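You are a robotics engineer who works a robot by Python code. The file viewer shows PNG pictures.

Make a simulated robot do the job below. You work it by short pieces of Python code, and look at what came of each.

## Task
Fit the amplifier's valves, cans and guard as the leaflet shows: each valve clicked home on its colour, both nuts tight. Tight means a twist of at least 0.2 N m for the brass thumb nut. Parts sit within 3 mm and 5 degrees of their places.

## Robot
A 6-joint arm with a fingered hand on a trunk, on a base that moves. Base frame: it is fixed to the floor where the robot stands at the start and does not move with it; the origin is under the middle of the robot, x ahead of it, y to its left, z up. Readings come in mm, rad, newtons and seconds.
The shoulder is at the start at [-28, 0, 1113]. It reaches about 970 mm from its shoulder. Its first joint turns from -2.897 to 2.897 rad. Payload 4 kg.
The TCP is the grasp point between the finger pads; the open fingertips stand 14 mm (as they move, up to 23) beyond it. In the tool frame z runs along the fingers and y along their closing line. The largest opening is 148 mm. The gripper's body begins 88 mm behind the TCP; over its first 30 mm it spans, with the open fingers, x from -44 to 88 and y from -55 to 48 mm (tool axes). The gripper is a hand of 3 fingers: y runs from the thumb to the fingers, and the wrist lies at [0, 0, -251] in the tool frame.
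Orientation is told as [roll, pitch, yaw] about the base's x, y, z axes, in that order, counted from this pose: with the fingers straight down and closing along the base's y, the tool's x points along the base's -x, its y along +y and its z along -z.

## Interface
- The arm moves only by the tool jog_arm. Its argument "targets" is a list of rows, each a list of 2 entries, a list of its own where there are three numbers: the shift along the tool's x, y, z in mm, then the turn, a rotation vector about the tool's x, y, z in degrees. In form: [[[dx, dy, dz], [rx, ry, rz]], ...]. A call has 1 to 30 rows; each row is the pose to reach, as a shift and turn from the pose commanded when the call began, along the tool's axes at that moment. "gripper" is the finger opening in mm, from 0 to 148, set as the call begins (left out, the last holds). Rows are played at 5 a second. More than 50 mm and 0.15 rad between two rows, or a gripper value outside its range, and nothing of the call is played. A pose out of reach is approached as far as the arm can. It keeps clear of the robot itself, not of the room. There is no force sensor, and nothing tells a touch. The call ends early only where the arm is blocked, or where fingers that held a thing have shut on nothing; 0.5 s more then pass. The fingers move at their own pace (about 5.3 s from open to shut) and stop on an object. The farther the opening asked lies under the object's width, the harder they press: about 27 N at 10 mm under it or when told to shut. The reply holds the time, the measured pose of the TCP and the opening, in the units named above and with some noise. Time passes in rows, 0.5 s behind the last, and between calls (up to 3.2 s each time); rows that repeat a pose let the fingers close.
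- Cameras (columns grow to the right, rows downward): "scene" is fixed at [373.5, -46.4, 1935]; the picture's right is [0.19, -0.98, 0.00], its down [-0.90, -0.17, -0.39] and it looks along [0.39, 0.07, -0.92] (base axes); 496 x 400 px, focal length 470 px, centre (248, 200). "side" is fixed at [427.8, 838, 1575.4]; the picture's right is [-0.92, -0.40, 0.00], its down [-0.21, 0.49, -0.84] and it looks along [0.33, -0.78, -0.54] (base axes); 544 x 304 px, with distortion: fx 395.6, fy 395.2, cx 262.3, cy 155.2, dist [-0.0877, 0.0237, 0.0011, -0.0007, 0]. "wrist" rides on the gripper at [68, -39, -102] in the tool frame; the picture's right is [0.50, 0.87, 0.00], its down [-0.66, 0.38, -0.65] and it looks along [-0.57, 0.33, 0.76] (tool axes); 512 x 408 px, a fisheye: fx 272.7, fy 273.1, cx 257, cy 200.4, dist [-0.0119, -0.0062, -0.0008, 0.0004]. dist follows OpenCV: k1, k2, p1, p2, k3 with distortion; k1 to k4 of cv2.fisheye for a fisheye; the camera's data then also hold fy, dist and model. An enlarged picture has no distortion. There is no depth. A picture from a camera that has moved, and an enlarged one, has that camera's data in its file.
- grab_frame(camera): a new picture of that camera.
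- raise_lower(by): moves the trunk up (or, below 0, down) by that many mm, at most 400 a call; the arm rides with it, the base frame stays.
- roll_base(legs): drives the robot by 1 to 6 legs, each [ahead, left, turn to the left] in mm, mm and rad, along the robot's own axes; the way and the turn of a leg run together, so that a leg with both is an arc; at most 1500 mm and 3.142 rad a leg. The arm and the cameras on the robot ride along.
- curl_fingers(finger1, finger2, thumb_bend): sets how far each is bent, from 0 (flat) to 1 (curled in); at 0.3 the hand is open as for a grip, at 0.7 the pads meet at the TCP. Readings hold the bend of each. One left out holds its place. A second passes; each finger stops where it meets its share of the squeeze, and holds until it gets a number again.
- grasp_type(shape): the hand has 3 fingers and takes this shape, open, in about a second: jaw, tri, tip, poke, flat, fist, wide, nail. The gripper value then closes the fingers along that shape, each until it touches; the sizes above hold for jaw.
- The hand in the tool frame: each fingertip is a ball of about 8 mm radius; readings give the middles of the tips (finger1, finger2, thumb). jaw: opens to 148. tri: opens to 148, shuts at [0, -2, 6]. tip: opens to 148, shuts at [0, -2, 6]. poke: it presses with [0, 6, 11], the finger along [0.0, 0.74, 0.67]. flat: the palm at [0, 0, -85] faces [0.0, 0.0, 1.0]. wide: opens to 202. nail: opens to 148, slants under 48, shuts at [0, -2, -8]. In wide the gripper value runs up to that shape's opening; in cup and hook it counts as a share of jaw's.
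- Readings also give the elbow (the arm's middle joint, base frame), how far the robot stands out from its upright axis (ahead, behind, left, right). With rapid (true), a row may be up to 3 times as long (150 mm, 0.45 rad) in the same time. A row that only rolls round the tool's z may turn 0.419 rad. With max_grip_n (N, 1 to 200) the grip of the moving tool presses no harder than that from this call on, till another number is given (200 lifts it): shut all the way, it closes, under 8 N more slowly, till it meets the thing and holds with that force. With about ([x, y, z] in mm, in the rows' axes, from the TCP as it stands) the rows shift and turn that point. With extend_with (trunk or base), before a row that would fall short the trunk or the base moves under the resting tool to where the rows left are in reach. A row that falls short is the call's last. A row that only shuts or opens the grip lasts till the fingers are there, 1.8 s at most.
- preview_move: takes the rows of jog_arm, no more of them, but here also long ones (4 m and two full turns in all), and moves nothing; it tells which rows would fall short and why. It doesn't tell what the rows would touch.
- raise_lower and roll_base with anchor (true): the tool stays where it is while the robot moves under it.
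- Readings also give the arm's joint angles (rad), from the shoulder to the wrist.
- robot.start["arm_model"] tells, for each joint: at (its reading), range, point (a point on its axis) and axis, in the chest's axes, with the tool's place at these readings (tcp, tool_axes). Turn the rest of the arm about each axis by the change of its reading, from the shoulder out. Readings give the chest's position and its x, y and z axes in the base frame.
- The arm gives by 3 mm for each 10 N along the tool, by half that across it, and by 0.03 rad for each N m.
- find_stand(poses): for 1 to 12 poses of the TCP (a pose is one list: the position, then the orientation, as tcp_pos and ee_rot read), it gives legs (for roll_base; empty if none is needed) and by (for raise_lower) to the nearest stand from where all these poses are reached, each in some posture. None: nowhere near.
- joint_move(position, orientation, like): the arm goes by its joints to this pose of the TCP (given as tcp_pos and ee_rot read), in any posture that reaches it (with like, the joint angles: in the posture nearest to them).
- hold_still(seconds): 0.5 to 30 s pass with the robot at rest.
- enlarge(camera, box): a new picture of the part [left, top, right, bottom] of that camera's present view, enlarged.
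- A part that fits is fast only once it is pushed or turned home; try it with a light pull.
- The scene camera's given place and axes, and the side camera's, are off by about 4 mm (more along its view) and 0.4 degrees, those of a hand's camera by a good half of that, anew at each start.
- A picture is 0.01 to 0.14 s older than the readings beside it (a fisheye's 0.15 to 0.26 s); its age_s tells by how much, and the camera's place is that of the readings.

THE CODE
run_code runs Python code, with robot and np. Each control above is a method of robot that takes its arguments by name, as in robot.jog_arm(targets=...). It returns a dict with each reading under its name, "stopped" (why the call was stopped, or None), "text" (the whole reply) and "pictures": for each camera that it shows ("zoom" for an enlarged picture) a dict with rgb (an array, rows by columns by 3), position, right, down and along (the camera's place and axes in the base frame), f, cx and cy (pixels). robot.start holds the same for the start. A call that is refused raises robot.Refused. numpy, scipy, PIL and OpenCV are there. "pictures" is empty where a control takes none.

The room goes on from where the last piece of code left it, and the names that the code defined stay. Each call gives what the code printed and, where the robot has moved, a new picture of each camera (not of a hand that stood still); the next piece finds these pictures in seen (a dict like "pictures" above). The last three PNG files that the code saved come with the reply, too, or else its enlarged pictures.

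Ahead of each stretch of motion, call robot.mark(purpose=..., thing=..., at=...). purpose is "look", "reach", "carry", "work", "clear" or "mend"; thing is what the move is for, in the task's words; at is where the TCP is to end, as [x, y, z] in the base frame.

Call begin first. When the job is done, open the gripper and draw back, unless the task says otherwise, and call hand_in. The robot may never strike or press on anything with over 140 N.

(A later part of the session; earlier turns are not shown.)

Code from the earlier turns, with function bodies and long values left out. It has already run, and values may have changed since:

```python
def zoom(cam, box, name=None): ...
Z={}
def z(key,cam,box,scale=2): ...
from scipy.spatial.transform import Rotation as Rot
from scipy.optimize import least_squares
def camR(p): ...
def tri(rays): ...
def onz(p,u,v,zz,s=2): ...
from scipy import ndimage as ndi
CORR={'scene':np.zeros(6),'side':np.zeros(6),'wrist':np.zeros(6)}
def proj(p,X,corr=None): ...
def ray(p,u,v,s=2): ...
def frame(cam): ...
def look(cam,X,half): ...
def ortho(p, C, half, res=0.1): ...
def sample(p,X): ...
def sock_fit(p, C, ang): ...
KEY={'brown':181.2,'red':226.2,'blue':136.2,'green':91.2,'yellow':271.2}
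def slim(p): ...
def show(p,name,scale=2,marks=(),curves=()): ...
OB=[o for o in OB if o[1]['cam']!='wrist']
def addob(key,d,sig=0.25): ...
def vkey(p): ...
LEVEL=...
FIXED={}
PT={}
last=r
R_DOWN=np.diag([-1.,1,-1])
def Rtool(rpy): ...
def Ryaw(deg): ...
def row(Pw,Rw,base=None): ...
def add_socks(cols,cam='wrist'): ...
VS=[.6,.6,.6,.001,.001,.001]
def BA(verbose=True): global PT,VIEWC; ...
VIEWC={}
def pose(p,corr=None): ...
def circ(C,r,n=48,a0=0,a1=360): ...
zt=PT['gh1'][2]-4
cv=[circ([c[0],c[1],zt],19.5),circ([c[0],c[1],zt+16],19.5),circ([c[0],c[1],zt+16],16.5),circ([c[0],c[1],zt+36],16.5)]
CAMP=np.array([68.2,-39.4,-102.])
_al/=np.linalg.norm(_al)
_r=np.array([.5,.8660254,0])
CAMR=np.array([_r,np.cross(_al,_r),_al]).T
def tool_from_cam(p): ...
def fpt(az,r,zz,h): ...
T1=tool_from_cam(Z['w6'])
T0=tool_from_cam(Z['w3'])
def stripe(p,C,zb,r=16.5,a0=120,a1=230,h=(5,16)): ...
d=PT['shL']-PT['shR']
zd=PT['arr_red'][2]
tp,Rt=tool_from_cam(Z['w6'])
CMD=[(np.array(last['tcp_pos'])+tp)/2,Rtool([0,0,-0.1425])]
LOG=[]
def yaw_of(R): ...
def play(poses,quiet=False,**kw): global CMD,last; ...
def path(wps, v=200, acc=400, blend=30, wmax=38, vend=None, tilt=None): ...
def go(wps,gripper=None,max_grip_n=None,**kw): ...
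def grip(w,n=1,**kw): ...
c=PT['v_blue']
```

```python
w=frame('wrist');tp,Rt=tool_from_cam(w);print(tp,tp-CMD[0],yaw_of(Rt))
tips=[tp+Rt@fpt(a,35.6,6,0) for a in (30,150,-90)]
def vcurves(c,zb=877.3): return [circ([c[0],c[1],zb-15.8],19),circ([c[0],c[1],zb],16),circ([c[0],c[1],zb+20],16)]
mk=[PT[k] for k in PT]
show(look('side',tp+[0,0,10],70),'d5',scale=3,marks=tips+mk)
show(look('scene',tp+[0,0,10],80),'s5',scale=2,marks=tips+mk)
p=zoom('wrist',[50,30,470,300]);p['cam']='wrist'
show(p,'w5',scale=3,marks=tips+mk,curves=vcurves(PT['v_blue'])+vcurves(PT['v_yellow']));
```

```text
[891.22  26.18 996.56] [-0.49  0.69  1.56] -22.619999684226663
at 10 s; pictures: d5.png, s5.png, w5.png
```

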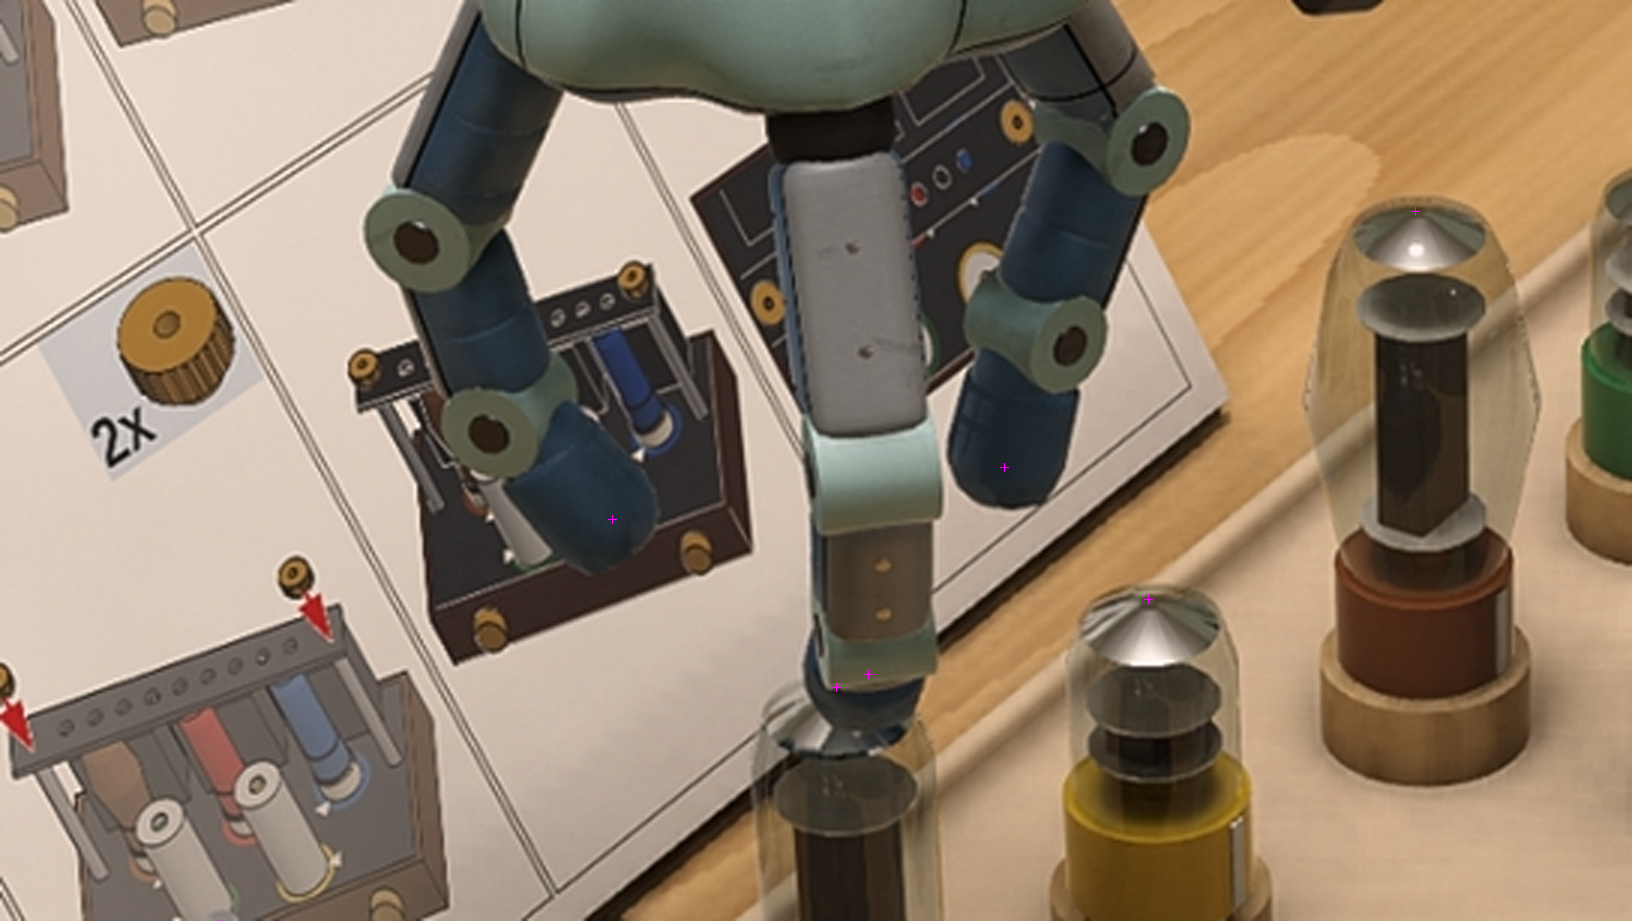

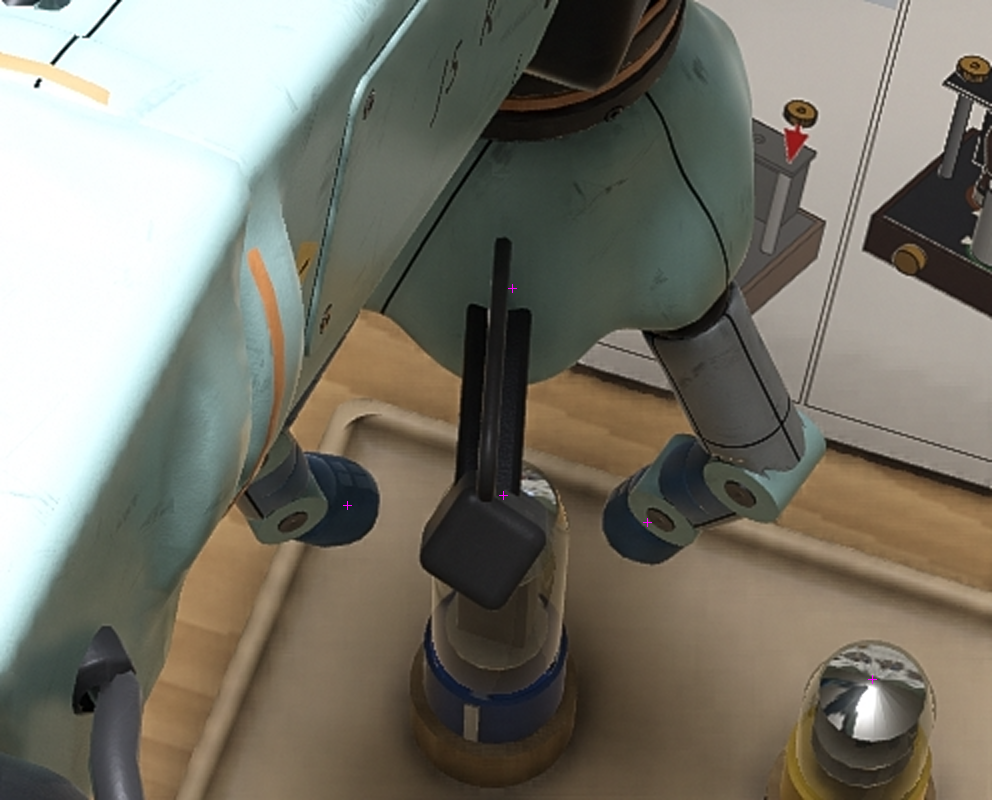

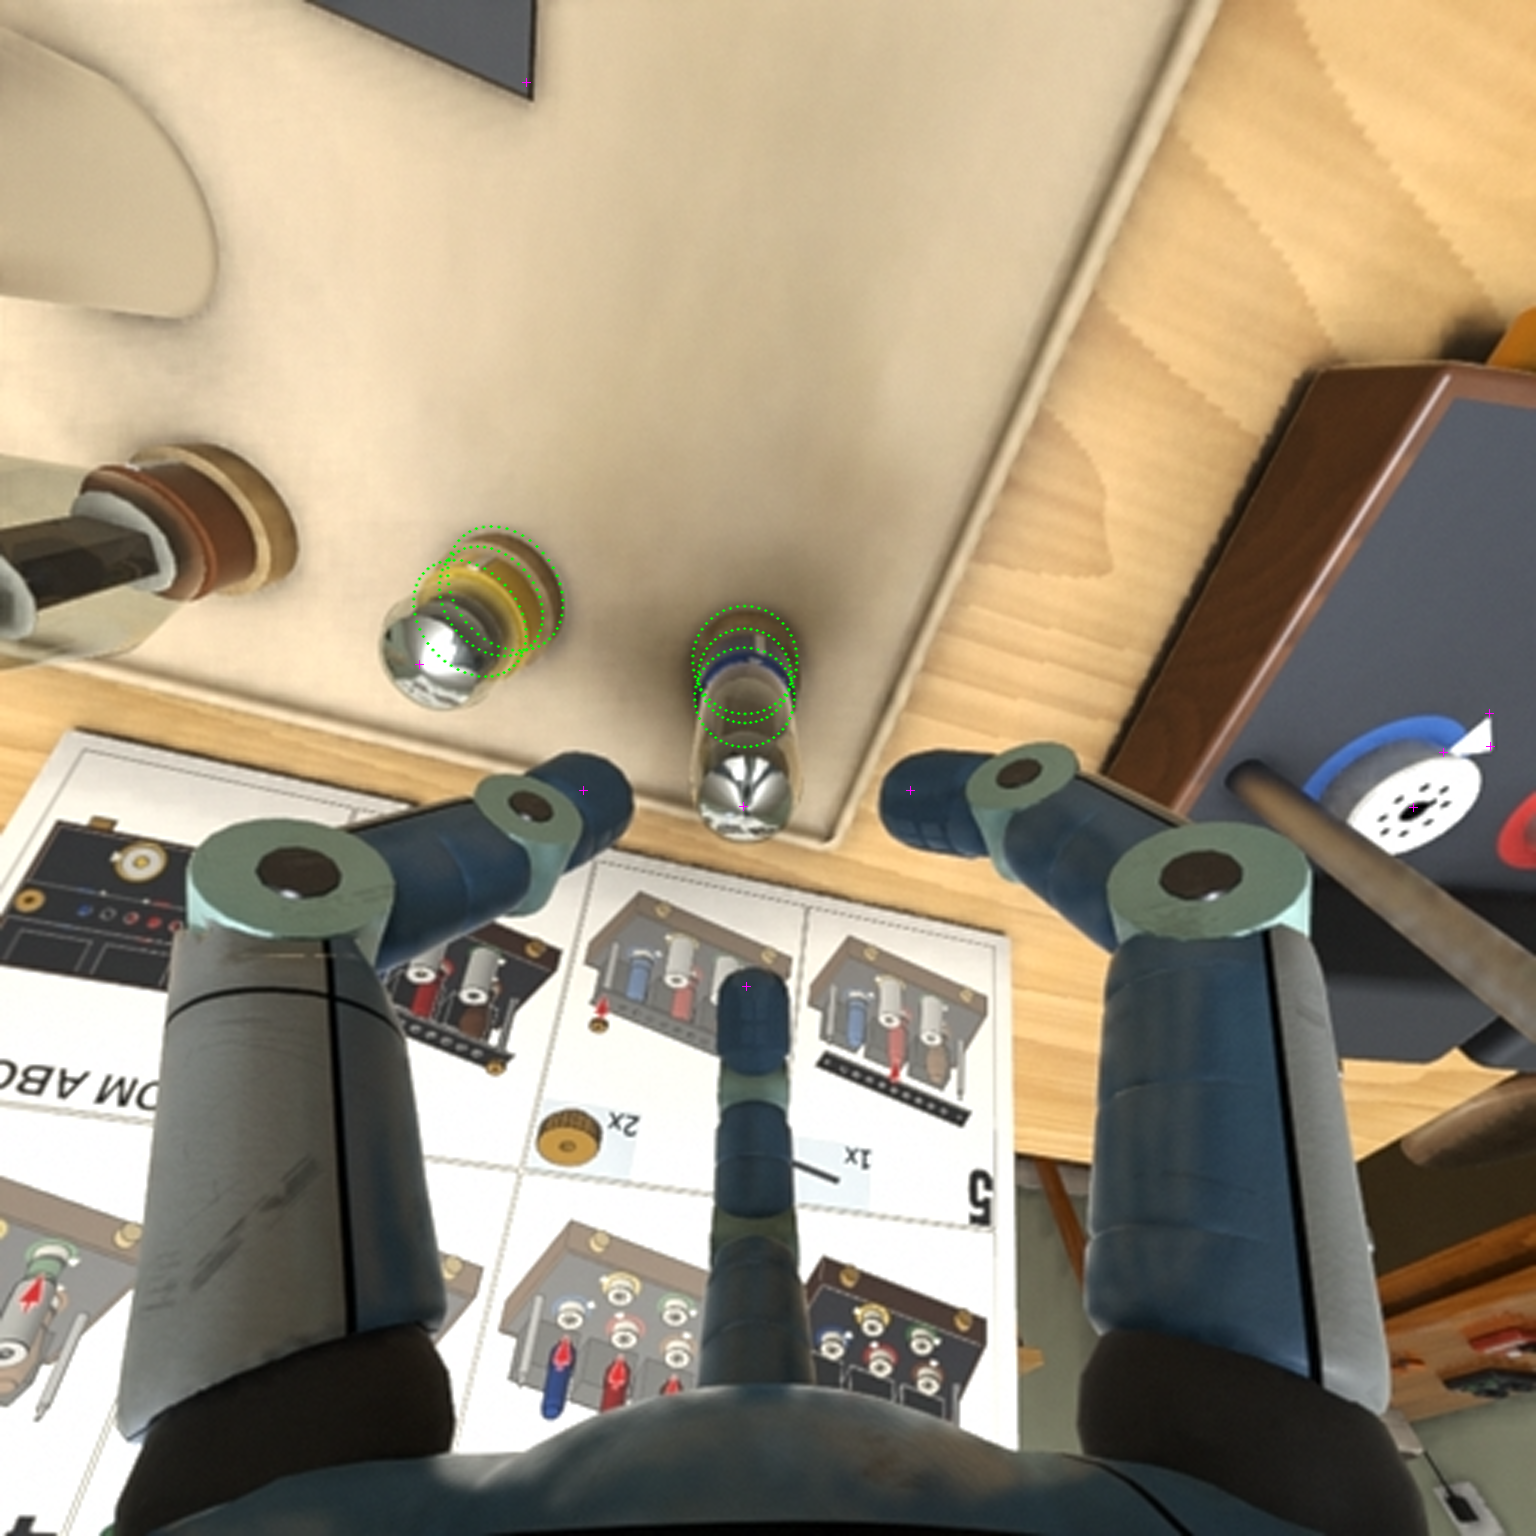

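```python
HOB=[] # (view picture, cfg, finger az, knuckle, side, picture, uv, sigma)
def addh(vp,cfg,key,s,L,sig=0.15):
    for az,kn,sd,uv in L: HOB.append((slim(vp),cfg,az,kn,sd,slim(Z[key]),np.array(uv)/s,0.7 if kn=='tip' else sig))
addh(Z['w6'],'open','w6',2,[(-90,'mid',1,(266,834.5)),(-90,'dist',1,(320,629.5))])
addh(Z['w3'],'open','hand0',2,[(30,'mid',1,(737,400)),(150,'mid',-1,(394.5,346)),(30,'dist',1,(743,497)),(150,'dist',-1,(343,430))],0.3)
addh(Z['w5'],'56','w5',3,[(-90,'mid',1,(299,872)),(-90,'dist',1,(529,806)),(30,'mid',-1,(1201,875.5)),(30,'dist',-1,(1018.5,773.5)),(-90,'tip',0,(592,797)),(30,'tip',0,(921,797)),(150,'tip',0,(754,997))])
addh(Z['w5'],'56','d5',3,[(150,'mid',-1,(417,241)),(150,'dist',-1,(489,434)),(-90,'mid',1,(1149.5,143.5)),(-90,'dist',1,(1070.5,346)),(150,'tip',0,(603,517)),(-90,'tip',0,(1006,457))])
addh(Z['w5'],'56','s5',2,[(-90,'mid',1,(740.5,493.5)),(-90,'dist',1,(660,519.5)),(30,'dist',-1,(292.5,522))])
add_socks(['blue'])
OB.append(('gc1',slim(Z['w5']),np.array([529,92])/3,0.4))
def BA(verbose=True):
    global PT,VIEWC,HP
    names=sorted({o[0] for o in OB}); ni={n:i for i,n in enumerate(names)}
    views=list(dict.fromkeys([vkey(o[1]) for o in OB if o[1]['cam']=='wrist']+[vkey(h[0]) for h in HOB])); vi={v:i for i,v in enumerate(views)}
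    X0=np.array([PT[n] if n in PT else tri([ray(o[1],*o[2],s=1) for o in OB if o[0]==n])[0] for n in names])
    cams=['scene','side','wrist'];nv=len(views)
    AO=[(o[1],o[2],o[3]) for o in OB]+[(h[5],h[6],h[7]) for h in HOB]
    ci=np.array([cams.index(o[0]['cam']) for o in AO]); pi=np.array([ni[o[0]] for o in OB])
    wi=np.array([vi[vkey(o[0])] if o[0]['cam']=='wrist' else nv for o in AO])
    R0=np.array([camR(o[0]) for o in AO]);O0=np.array([o[0]['position'] for o in AO],float)
    D=np.array([[(o[1][0]-o[0]['cx'])/o[0]['f'],(o[1][1]-o[0]['cy'])/o[0]['f'],1] for o in AO]);D/=np.linalg.norm(D,axis=1)[:,None]
    sg=np.array([o[2] for o in AO])
    hk=list(dict.fromkeys([(h[1],h[2],h[3]) for h in HOB]));hi=np.array([hk.index((h[1],h[2],h[3])) for h in HOB])
    hv=np.array([vi[vkey(h[0])] for h in HOB]);hR=np.array([camR(h[0]) for h in HOB]);hO=np.array([h[0]['position'] for h in HOB],float)
    ha=np.radians([h[2] for h in HOB]);hs=np.array([h[4] for h in HOB]);hn=np.array([h[3]=='dist' for h in HOB]).astype(int)
    H0=np.array([{'mid':[62,-45],'dist':[55,-13],'tip':[35,6]}[k[2]] for k in hk],float)
    vp={vkey(o[0]):o[0] for o in AO if o[0]['cam']=='wrist'}
    nX=3*len(names)
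    def errs(q):
        C=q[:18].reshape(3,6);V=np.vstack([q[18:18+6*nv].reshape(-1,6),np.zeros(6)]);X=q[18+6*nv:18+6*nv+nX].reshape(-1,3);H=q[18+6*nv+nX:-2].reshape(-1,2);hh=q[-2:]
        c=C[ci]+V[wi]
        o=O0+np.einsum('nij,nj->ni',R0,c[:,:3]); d=np.einsum('nij,nj->ni',R0,Rot.from_rotvec(c[:,3:]).apply(D))
        h=hs*hh[hn];r=H[hi,0]
        Y=(np.stack([r*np.cos(ha)-h*np.sin(ha),r*np.sin(ha)+h*np.cos(ha),H[hi,1]],-1)-CAMP)@CAMR
        Y=hO+np.einsum('nij,nj->ni',hR,V[hv,:3]+Rot.from_rotvec(V[hv,3:]).apply(Y))
        return np.cross(np.vstack([X[pi],Y])-o,d),C,V,X,H,hh
    grp=[[i for i,k in enumerate(hk) if (k[0],k[2])==g] for g in {(k[0],k[2]) for k in hk}]
    tipi=[i for i,k in enumerate(hk) if k[2]=='tip']
    def f(q):
        e,C,V,X,H,hh=errs(q)
        r=[(e/sg[:,None]).ravel(),(C[:2]/[3,3,5,.005,.005,.005]).ravel(),C[2]/[1.6,1.6,3,.003,.003,.003],((V[:-1]-V0)/VS).ravel()]
        for g in LEVEL:
            zz=X[[ni[n] for n in g if n in ni],2]; r.append((zz-zz.mean())/0.05)
        for a,b in [('studL','shL'),('studR','shR')]: r.append((X[ni[a],:2]-X[ni[b],:2])/0.05)
        for g in grp: r.append(((H[g]-H[g].mean(0))/[.8,.4]).ravel())
        r.append(((H[tipi]-[35.5,6])/[.8,.4]).ravel())
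        return np.concatenate(r)
    V0=np.array([np.r_[camR(vp[v]).T@VPRIOR.get(v,np.zeros(3)),0,0,0] for v in views])
    q0=np.concatenate([CORR[c] for c in cams]+[np.zeros(6*nv),X0.ravel(),H0.ravel(),[8,8]])
    s=least_squares(f,q0,x_scale='jac'); s=least_squares(f,s.x,x_scale='jac',loss='soft_l1',f_scale=2.5)
    e,C,V,X,H,hh=errs(s.x)
    for i,c in enumerate(cams): CORR[c]=C[i]; print(c,C[i,:3],np.degrees(C[i,3:]))
    sda=np.sqrt(np.diag(np.linalg.pinv(s.jac.T@s.jac)));sd=sda[18+6*nv:18+6*nv+nX].reshape(-1,3);print('wrist sd',sda[12:15],np.degrees(sda[15:18]))
    PT={n:X[ni[n]] for n in names};HP=dict(zip(hk,H))
    VIEWC.update({v:V[vi[v]] for v in views})
    for v in views: print('view',np.array(v),camR(vp[v])@(V[vi[v]]-V0[vi[v]])[:3],V[vi[v],3:]*1000)
    print('hand',hh,np.linalg.norm(e[len(OB):],axis=1))
    if verbose:
        print(HP)
        for n in names:
            if not n.startswith('arr'): print(n,PT[n],'sd',sd[ni[n]],np.linalg.norm(e[:len(OB)][pi==ni[n]],axis=1))
VPRIOR={}
def vprior(p,tcps):
    R=camR(p)@CAMR.T; t=np.array(p['position'],float)-R@CAMP
    VPRIOR[vkey(p)]=np.mean([t]+[np.asarray(x,float) for x in tcps],0)-t
vprior(Z['w3'],[robot.start['tcp_pos'],[335.0,-80.9,1152.5]]);vprior(Z['w6'],[[660.6,-4.4,1152.6]]);vprior(Z['w5'],[last['tcp_pos']])
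VS=[.5,.5,.5,.001,.001,.001]
BA()
print(tool_from_cam(Z['w5'])[0],CMD[0])
```

```text
code16:50: RuntimeWarning: overflow encountered in exp
  t=1/(1+np.exp((np.hypot(xx-dx,yy-dy)-4.1)/s))
code16:51: RuntimeWarning: overflow encountered in exp
  t=np.maximum(t,1/(1+np.exp((np.hypot(xx-dx-4.8*np.cos(a),yy-dy-4.8*np.sin(a))-1.3)/s)))
code16:54: RuntimeWarning: overflow encountered in exp
  t+=1/(1+np.exp((np.hypot(xx-dx-rp*np.cos(b),yy-dy-rp*np.sin(b))-1.5)/s))
blue [1.04 0.99 0.  ] 136.71 8.71 0.92
scene [ 2.8   1.53 -4.66] [-0.2  -0.25 -0.3 ]
side [1.71 0.7  1.59] [0.09 0.19 0.23]
wrist [-1.18 -1.03  4.44] [-0.03 -0.03 -0.  ]
wrist sd [0.28 0.37 0.57] [0.06 0.06 0.07]
view [ 267.9 -121.1 1256.1] [-0.    0.67 -0.37] [ 0.48  1.07 -0.88]
view [ 586.7  -33.5 1255.5] [-0.03 -0.25  0.23] [-0.28  0.07 -0.05]
view [ 813.3   16.  1098.7] [ 0.11 -0.27  0.12] [-0.12 -1.03 -0.04]
hand [9.07 8.49] [0.01 0.02 0.04 0.09 0.05 0.06 0.1  0.17 0.03 0.05 0.94 0.6  0.45 0.03 0.12 0.12 0.05 0.29 1.22 0.05 0.12 0.11]
{('open', -90, 'mid'): array([ 66.38, -48.15]), ('open', -90, 'dist'): array([ 78.77, -16.54]), ('open', 30, 'mid'): array([ 66.9 , -48.14]), ('open', 150, 'mid'): array([ 66.91, -48.32]), ('open', 30, 'dist'): array([ 78.42, -16.35]), ('open', 150, 'dist'): array([ 78.1 , -16.39]), ('56', -90, 'mid'): array([ 61.08, -45.09]), ('56', -90, 'dist'): array([ 44.09, -15.64]), ('56', 30, 'mid'): array([ 59.46, -44.69]), ('56', 30, 'dist'): array([ 50.8 , -12.13]), ('56', -90, 'tip'): array([36.08,  5.93]), ('56', 30, 'tip'): array([36.08,  6.02]), ('56', 150, 'tip'): array([36.08,  5.95]), ('56', 150, 'mid'): array([ 58.87, -44.79]), ('56', 150, 'dist'): array([ 50.23, -11.89])}
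can1 [677.98  64.85 938.54] sd [0.49 0.44 0.71] [0.05 0.04 0.03]
can2 [ 799.34 -144.12  938.53] sd [0.54 0.49 0.71] [0.02 0.15 0.13 0.09]
gc1 [770.41 -41.46 863.68] sd [0.53 0.45 0.74] [0.33 0.15 0.15 0.24 0.11]
gc3 [ 726.68 -322.33  863.69] sd [0.63 0.64 0.74] [0.16 0.15 0.18]
gc4 [ 683.39 -315.74  863.69] sd [0.61 0.62 0.74] [0.03 0.12 0.13]
gh1 [746.67 -52.11 863.69] sd [0.52 0.45 0.74] [0.13 0.12 0.1  0.06]
gh2 [ 707.17 -305.07  863.69] sd [0.61 0.61 0.74] [0.1  0.17 0.07]
gmid [ 726.74 -178.48  863.69] sd [0.54 0.49 0.74] [0.08 0.19 0.01 0.26]
nut1 [ 635.98 -148.53  872.84] sd [0.51 0.45 0.76] [0.05 0.1  0.04 0.12]
nut2 [ 603.14 -297.25  872.84] sd [0.61 0.61 0.76] [0.02 0.03]
shL [ 884.06  448.15 1014.43] sd [0.88 0.78 0.71] [0.13 0.1 ]
shR [ 890.79  192.18 1014.43] sd [0.65 0.57 0.71] [0.11 0.13]
sock_blue [889.36 240.27 918.12] sd [0.69 0.6  0.71] [0.05 0.08 0.06 0.03]
sock_brown [885.08 400.18 918.11] sd [0.83 0.73 0.72] [0.08 0.03 0.05 0.02]
sock_green [816.15 360.39 918.12] sd [0.74 0.67 0.71] [0.03 0.02 0.03 0.03]
sock_red [887.26 320.21 918.11] sd [0.76 0.66 0.72] [0.07 0.04 0.05 0.02]
sock_yellow [818.36 276.37 918.14] sd [0.67 0.59 0.71] [0.01 0.05 0.05 0.02]
studL [ 884.06  448.15 1027.86] sd [0.88 0.78 0.7 ] [0.25 0.48 0.19]
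studR [ 890.79  192.18 1027.83] sd [0.65 0.57 0.7 ] [0.15 0.16 0.58]
v_blue [891.17  23.54 963.23] sd [0.91 0.83 1.18] [0.36 0.36]
v_brown [ 866.57 -144.39  966.27] sd [0.89 0.91 1.2 ] [0.25 0.25]
v_green [ 854.1  -228.58  932.24] sd [0.91 0.99 1.25] [0.43 0.43]
v_red [ 841.44 -312.05  962.53] sd [0.97 1.08 1.25] [0.84 0.8 ]
v_yellow [878.45 -60.1  933.34] sd [0.9  0.86 1.22] [0.41 0.4 ]
[890.85  25.44 995.71] [891.71  25.48 995.  ]
at 10 s; pictures: 144_zoom.png
```

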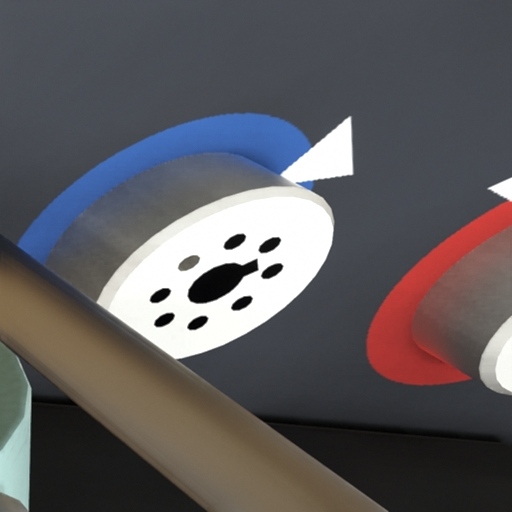

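```python
import warnings; warnings.filterwarnings('ignore')
HOB=[(h[0],h[1]+('t' if h[2]==-90 and h[1]=='56' else ''))+h[2:] for h in HOB]
BA(False); print(tool_from_cam(Z['w5'])[0],PT['sock_blue'],PT['v_blue'],PT['gh1'])
def edge_pts(p,Cv,w=4,minq=6,sig=0.8):
    # strongest colour edge across the projected curve, within w px
    uv=proj(p,Cv);t=np.gradient(uv,axis=0);t/=np.linalg.norm(t,axis=1)[:,None];n=np.stack([-t[:,1],t[:,0]],-1)
    s=np.arange(-w-2,w+2.01,.25);im=p['rgb'].astype(float)
    prof=0
    for k in (-1,0,1):
        Q=uv[:,None]+n[:,None]*s[None,:,None]+k*t[:,None]-.5
        prof=prof+np.stack([ndi.map_coordinates(im[...,c],[Q[...,1],Q[...,0]],order=1,cval=np.nan) for c in range(3)],-1)/3
    g=np.linalg.norm(ndi.gaussian_filter1d(prof,sig*4,axis=1,order=1),axis=-1)*4
    ok=~np.isnan(g).any(1);g=np.nan_to_num(g);g[:,abs(s)>w]=0
    j=g.argmax(1);q=g.max(1);ok&=(q>minq)&(abs(s[j])<w-.1)
    return uv+n*s[j][:,None],n,ok
def fit_curves(model,q0,pics,wmm=(1.5,0.8,0.5),prior=None,minq=3):
    # model(q,p) -> list of 3D curves seen in picture p
    q=np.array(q0,float)
    for wm in wmm:
        E=[]
        for p in pics:
            Cs=model(q,p);o,R=pose(p);k=p['f']/((Cs[0][0]-o)@R[:,2])
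            E.append([edge_pts(p,Cv,w=max(1.5,wm*k),minq=minq)+(k,) for Cv in Cs])
        def f(q):
            r=[]
            for p,Ep in zip(pics,E):
                for Cv,(uv,n,ok,k) in zip(model(q,p),Ep): r.append((((proj(p,Cv)-uv)*n).sum(1)/k)[ok]/0.12)
            if prior is not None: r.append((q-q0)/prior)
            return np.concatenate(r)
        s=least_squares(f,q,loss='cauchy');q=s.x
    return q,np.median(abs(s.fun))*.12,len(s.fun)
def facing(p,C):
    d=pose(p)[0]-C;return np.degrees(np.arctan2(d[1],d[0]))
def vmodel(q,p):
    C=np.array(q[:3]);a=facing(p,C)
    return [circ(C+[0,0,-15.8],19,30,a-70,a+70),circ(C,16,30,a-70,a+70),circ(C,19,30,a-70,a+70)]
VC={}
for c,ks in {'blue':['sD','w7','dD','s5'],'yellow':['sD','w7','dD'],'brown':['sE','dE','d5'],'green':['sE','sF','dE'],'red':['sF','dF','w6']}.items():
    q,e,n=fit_curves(vmodel,[*PT['v_'+c][:2],PT['gh1'][2]+11.8],[Z[k] for k in ks]);VC[c]=q
    print(c,q,round(e,2),n,q[:2]-PT['v_'+c][:2],[np.round(stripe(Z[k],q,q[2],a0=145,a1=200),1) for k in ks if k[0]!='d'])
show(Z['s5'],'s5',curves=vmodel(VC['blue'],Z['s5']));
```

```text
scene [ 3.03  1.36 -4.47] [-0.2  -0.26 -0.35]
side [2.2  0.76 1.36] [0.08 0.14 0.2 ]
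wrist [-1.39 -0.94  4.83] [-0.03  0.01 -0.06]
wrist sd [0.27 0.37 0.55] [0.06 0.06 0.07]
view [ 267.9 -121.1 1256.1] [ 0.05  0.4  -0.36] [ 0.43  0.93 -0.74]
view [ 586.7  -33.5 1255.5] [-0.06 -0.22  0.27] [-0.32 -0.03  0.17]
view [ 813.3   16.  1098.7] [ 0.1  -0.06  0.08] [-0.24 -0.86  0.34]
hand [8.73 8.11] [0.01 0.03 0.05 0.09 0.06 0.06 0.09 0.14 0.01 0.04 0.75 0.47 0.36 0.01 0.01 0.07 0.05 0.51 1.06 0.03 0.1  0.02]
[890.85  25.68 995.68] [889.52 240.53 917.84] [891.51  23.77 963.01] [747.03 -52.02 863.5 ]
blue [891.26  23.72 874.5 ] 0.11 337 [-0.25 -0.05] [array([171.5,  11. ]), array([172. ,  11.5]), array([171.5,  11. ])]
yellow [878.91 -60.48 874.4 ] 0.11 265 [ 0.05 -0.58] [array([171.2,  11. ]), array([171.5,  11. ])]
brown [ 866.37 -144.38  874.52] 0.13 232 [-0.68 -0.17] [array([171.9,  10.8])]
green [ 853.9  -228.58  874.36] 0.1 222 [-0.75 -0.16] [array([171.4,  11.2]), array([171.2,  11. ])]
red [ 841.28 -312.58  874.87] 0.15 244 [-0.79 -0.67] [array([171.1,  11.8]), array([169.9,  11.2])]
at 10 s; pictures: s5.png
```

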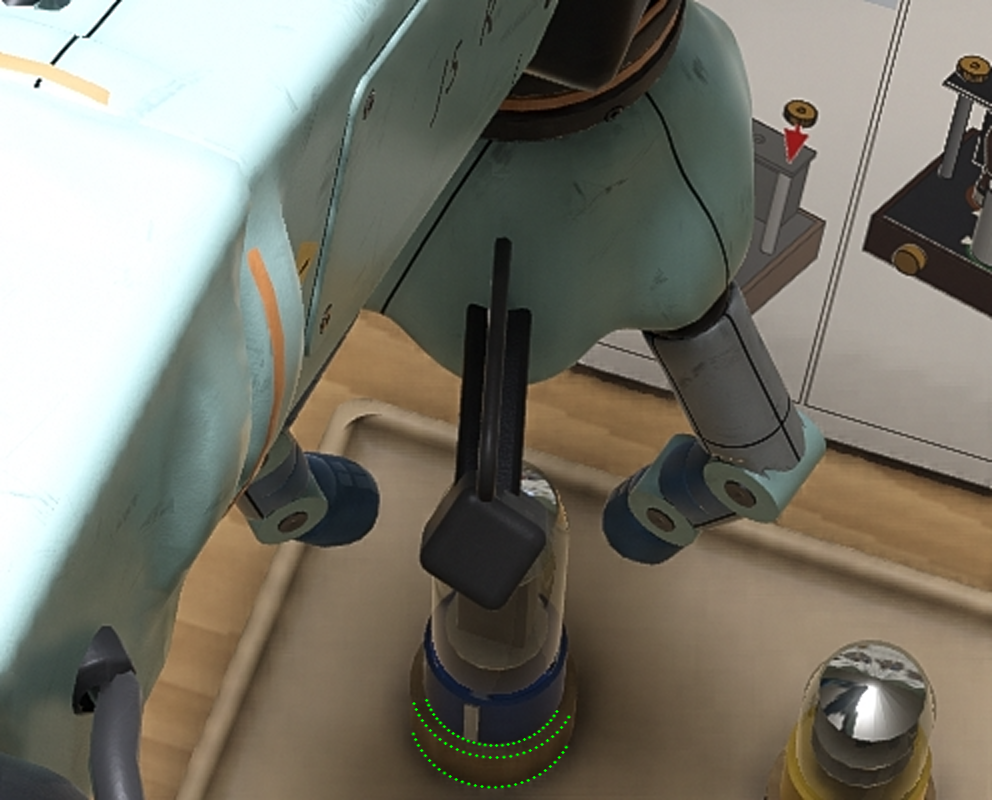

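```python
OFF=np.array([-0.8,0.2,0.6])  # actual minus commanded
GH=54
go([(VC['blue']+[0,0,GH]-OFF,-23)],gripper=42,v=100,acc=250)
grip(19)
print(last['fingertips'],last['bend'])
w=frame('wrist');tp,Rt=tool_from_cam(w);print(tp,tp-CMD[0],yaw_of(Rt))
def vcurves(c,zb=None,R=np.eye(3),H=88): 
    c=np.asarray(c,float);return [c+circ([0,0,h],r)@R.T for h,r in [(0,16),(20,16),(H-7,11.3)]]
show(look('side',VC['blue']+[0,0,40],60),'d5',scale=2,curves=vcurves(VC['blue']))
show(look('wrist',VC['blue']+[0,0,40],55),'w5',scale=2,curves=vcurves(VC['blue']));
```

```text
t 11.3 cmd [892.06  23.52 927.9 ] -23.0 err [ 1.24  0.28 -0.8 ] mrad [0.   0.   4.43] w 41.8 tips r [28.54 28.78 28.5 ] z [5.3 5.7 5.7] q [0.035, 0.635, 0.0, 1.428, 0.005, 0.935, -1.354] []
t 12.5 cmd [892.06  23.52 927.9 ] -23.0 err [ 0.94  0.28 -0.7 ] mrad [0.78 1.84 4.43] w 27.9 tips r [19.56 18.23 19.31] z [5.3 4.6 4.2] q [0.035, 0.635, 0.0, 1.429, 0.005, 0.935, -1.354] []
[[17.1, 9.5, 5.3], [-15.8, 9.1, 4.6], [0.5, -19.3, 4.2]] [0.64, 0.65, 0.62]
[892.82  25.07 928.42] [0.76 1.55 0.52] -22.75539048649879
at 13 s; pictures: scene, wrist, side, d5.png, w5.png
```

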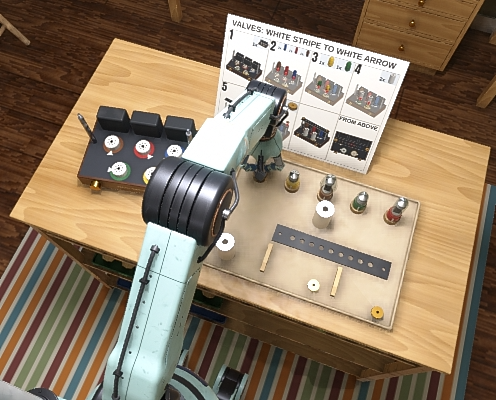

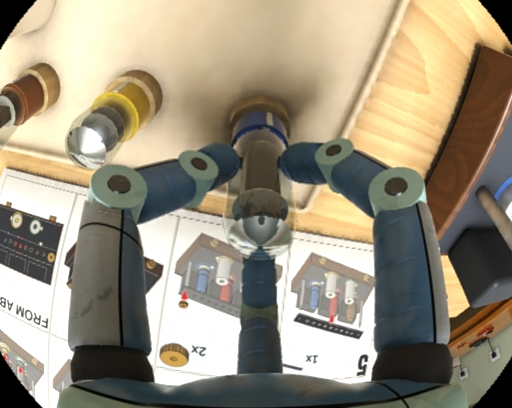

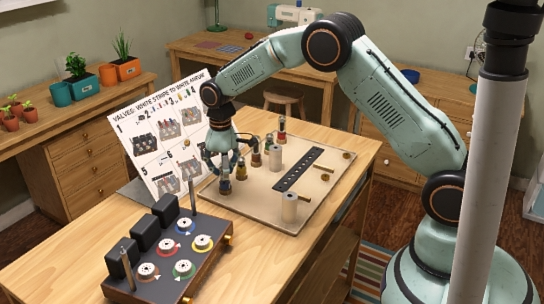

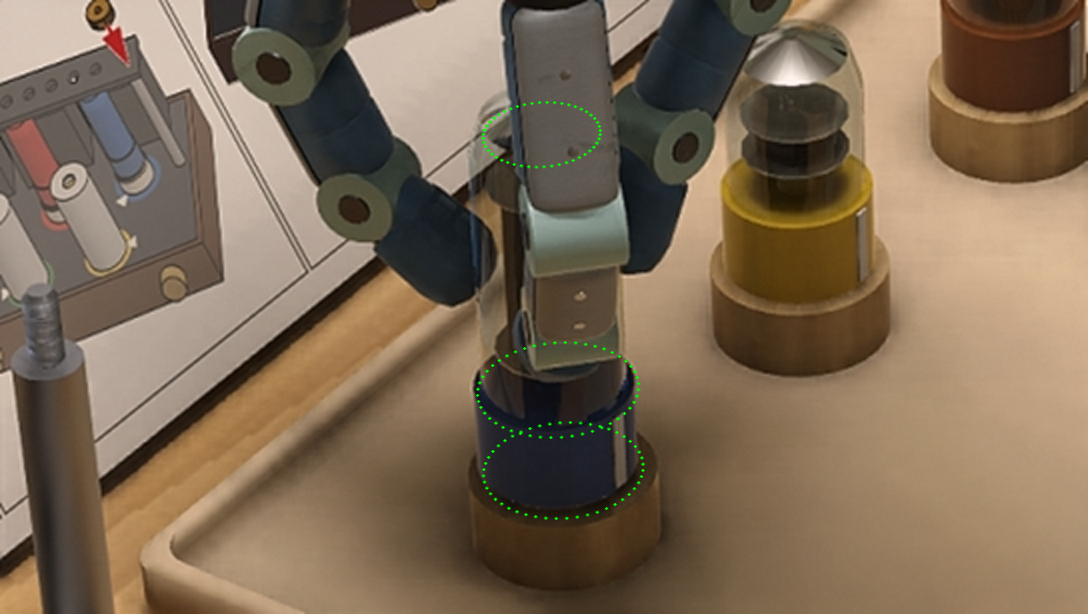

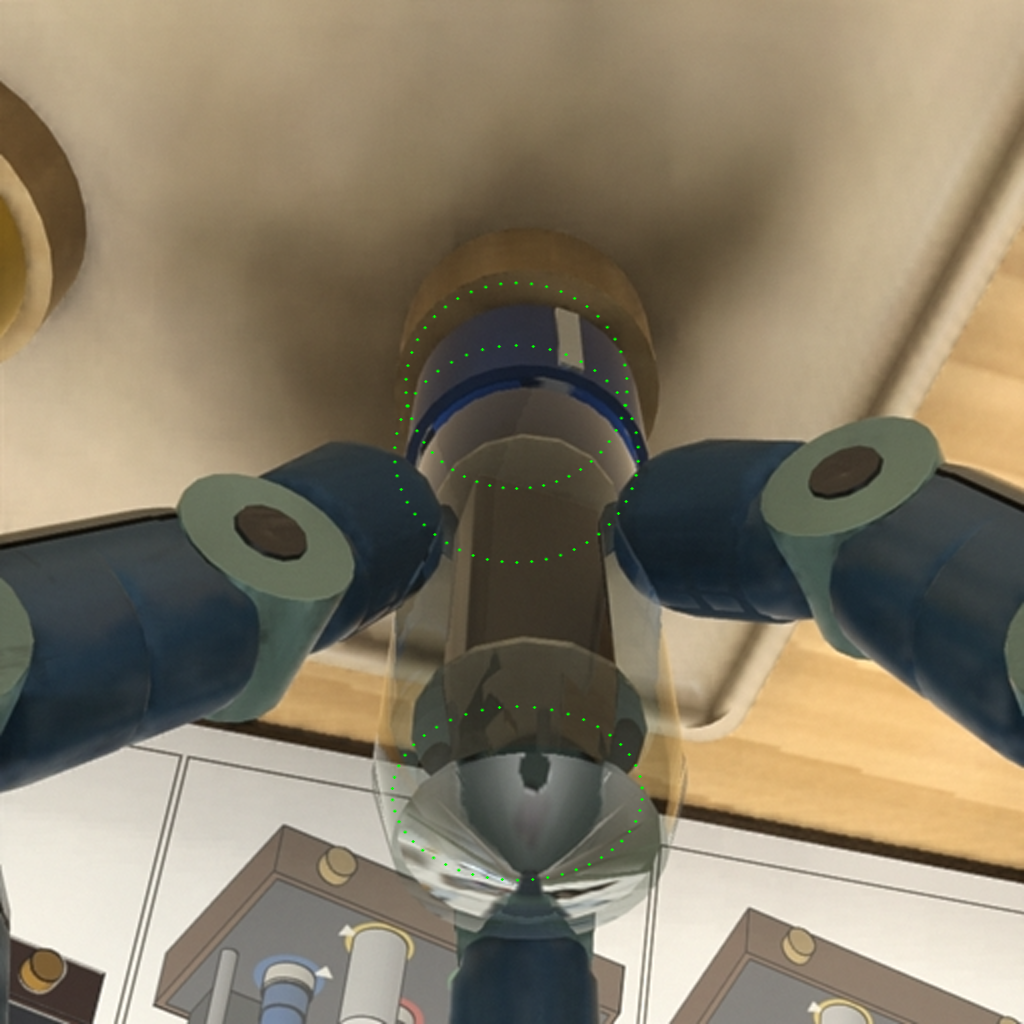

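```python
KEY={k:v+0.3 for k,v in KEY.items()}
OFF=np.array([0.2,0.5,0.1])
S=PT['sock_blue'];ps=-23+KEY['blue']-171.5
robot.mark(purpose='carry',thing='blue valve',at=[float(S[0]),float(S[1]),float(S[2]+GH)])
p0=CMD[0].copy();T=S-OFF
go([(p0+[0,0,95],-23),([T[0],110,1118],-40),([T[0],T[1],1118],ps),(T+[0,0,GH+25],ps)],blend=[60,55,42],v=170,acc=300)
w=frame('wrist');tp,Rt=tool_from_cam(w);print(tp,tp-CMD[0],yaw_of(Rt))
B=CMD[0]+OFF-[0,0,GH-1.5]
show(look('side',B+[0,0,25],60),'d5',scale=3,curves=vcurves(B),marks=[S])
show(look('scene',B+[0,0,20],70),'s5',scale=2,curves=vcurves(B),marks=[S])
show(look('wrist',B+[0,0,30],55),'w5',scale=2,curves=vcurves(B),marks=[S]);
```

```text
t 16.2 cmd [889.32 240.03 996.74] -58.0 err [ 0.18  0.57 -0.44] mrad [2.54 1.59 3.29] w 27.7 tips r [19.56 18.23 19.31] z [5.3 4.6 4.2] q [-0.349, 0.553, 0.0, 1.375, -0.054, 1.079, -0.332] []
[889.99 242.22 998.02] [0.67 2.19 1.28] -57.802405502402614
at 16 s; pictures: scene, wrist, side, d5.png, s5.png, w5.png
```

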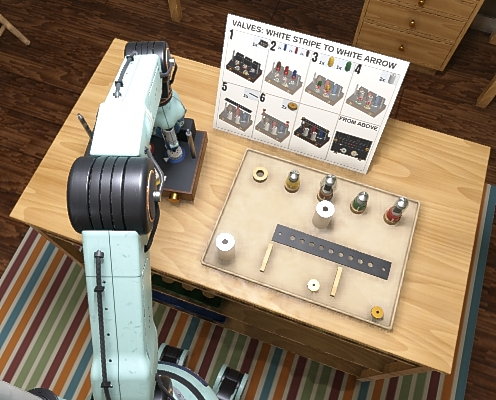

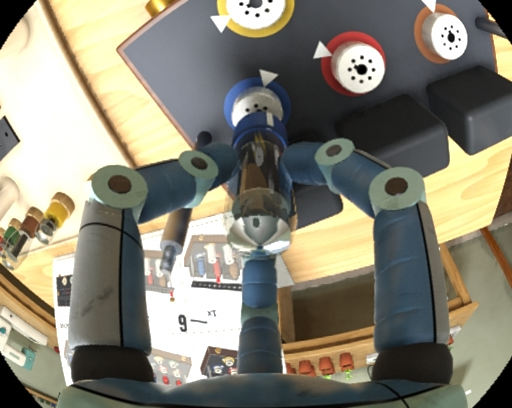

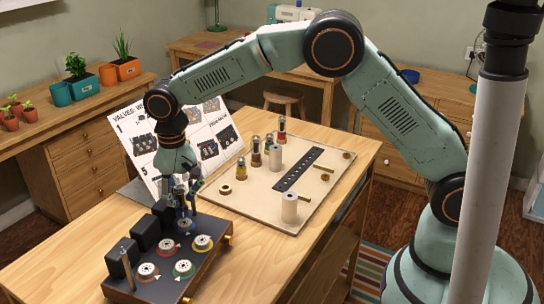

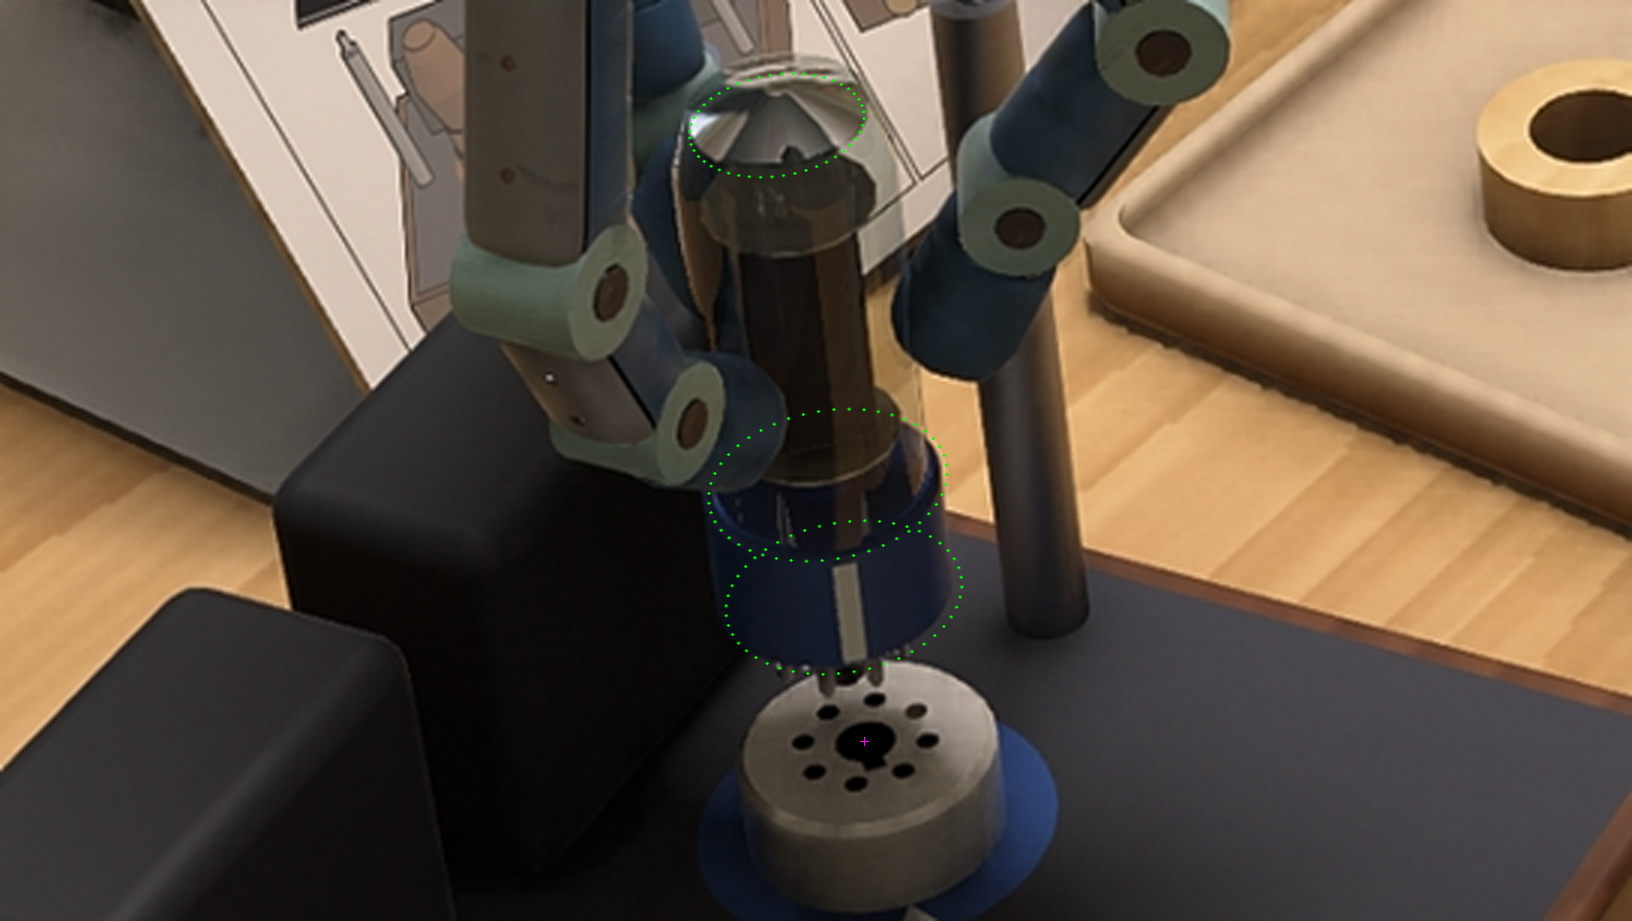

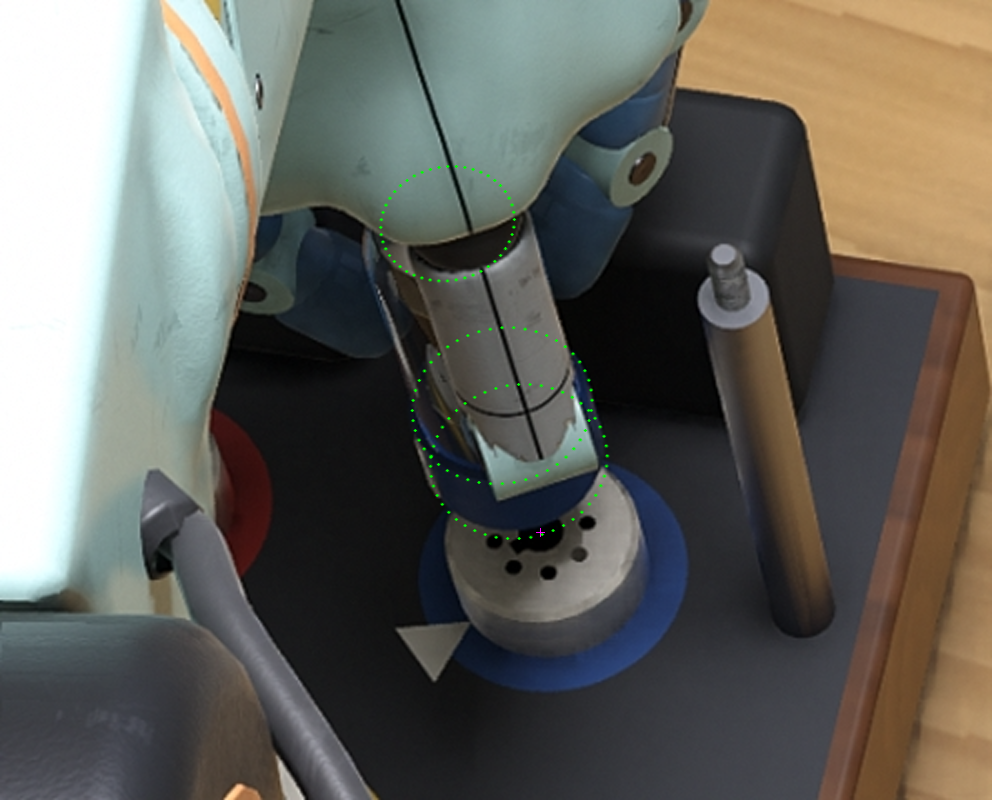

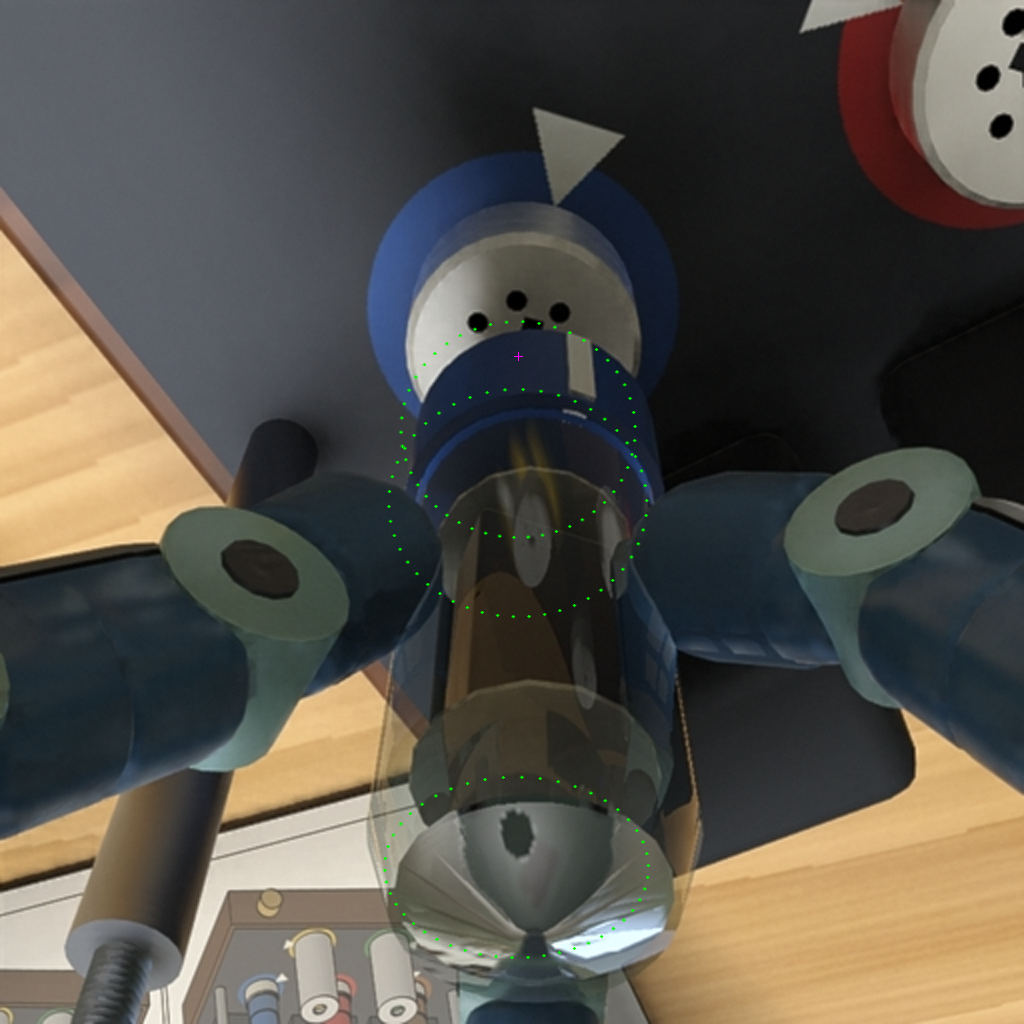

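```python
vprior(Z['w5'],[last['tcp_pos']]);add_socks(['red','yellow','brown']);old=PT['sock_blue'].copy();oldv=PT['v_brown'].copy()
BA(False);print(PT['sock_blue']-old,PT['v_brown']-oldv,'hand',tool_from_cam(Z['w5'])[0]-CMD[0])
VPICS={'blue':['sD','w7','dD'],'yellow':['sD','w7','dD'],'brown':['sE','dE','dD'],'green':['sE','sF','dE'],'red':['sF','dF','dE']}
def refit_valves():
    for c,ks in VPICS.items():
        q,e,n=fit_curves(vmodel,[*(PT['v_'+c][:2]-.4),PT['gh1'][2]+11.],[Z[k] for k in ks]);VC[c]=q;print(c,q,round(e,2))
refit_valves()
ims=[]
C=VC['blue']
for nm,h0,r0,half in [('cone',83,11.7,90),('mica2',70.5,11.5,80),('mica1',28,11.5,80),('basetop',19.5,16,80)]:
    m=lambda q,p:[circ(C+[0,0,q[0]],q[1],30,facing(p,C)-half,facing(p,C)+half)]
    print(nm,fit_curves(m,[h0,r0],[Z[k] for k in VPICS['blue']],wmm=(1.2,.6,.4)))
```

```text
red [0.39 1.33 0.  ] 226.56 8.77 0.94
yellow [-0.16  0.97  0.  ] 271.53 8.77 0.66
brown [0.51 2.06 0.  ] 181.58 8.77 0.97
scene [ 3.16  1.51 -4.34] [-0.19 -0.28 -0.36]
side [2.58 0.68 1.43] [0.08 0.12 0.2 ]
wrist [-1.37 -0.97  4.89] [-0.05  0.02 -0.08]
wrist sd [0.26 0.37 0.55] [0.05 0.06 0.06]
view [ 267.9 -121.1 1256.1] [ 0.08  0.38 -0.36] [ 0.5   0.88 -0.64]
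view [ 586.7  -33.5 1255.5] [-0.13 -0.2   0.36] [-0.25 -0.01  0.31]
view [ 813.3   16.  1098.7] [0.01 0.02 0.26] [-0.24 -0.71  0.46]
view [ 820.5  278.8 1100.2] [ 0.14 -0.07 -0.26] [-0.19 -0.06 -0.36]
hand [8.73 8.1 ] [0.01 0.03 0.04 0.1  0.06 0.06 0.1  0.13 0.01 0.04 0.74 0.46 0.4  0.01 0.01 0.07 0.05 0.52 1.06 0.04 0.1  0.02]
[-0.13  0.08  0.21] [-0.03  0.18  0.17] hand [0.58 1.3  0.18]
blue [891.21  23.86 874.71] 0.1
yellow [878.89 -60.31 874.61] 0.13
brown [ 866.35 -144.25  874.6 ] 0.14
green [ 853.92 -228.37  874.54] 0.1
red [ 841.32 -312.35  874.93] 0.15
cone (array([82.28, 11.41]), np.float64(0.09514426707650782), 81)
mica2 (array([67.91, 11.33]), np.float64(0.11160943124972125), 85)
mica1 (array([29.14, 11.37]), np.float64(0.09156133398094474), 90)
basetop (array([19.95, 16.04]), np.float64(0.07692393808083434), 83)
at 16 s; pictures: 162_zoom.png, 164_zoom.png, 166_zoom.png
```

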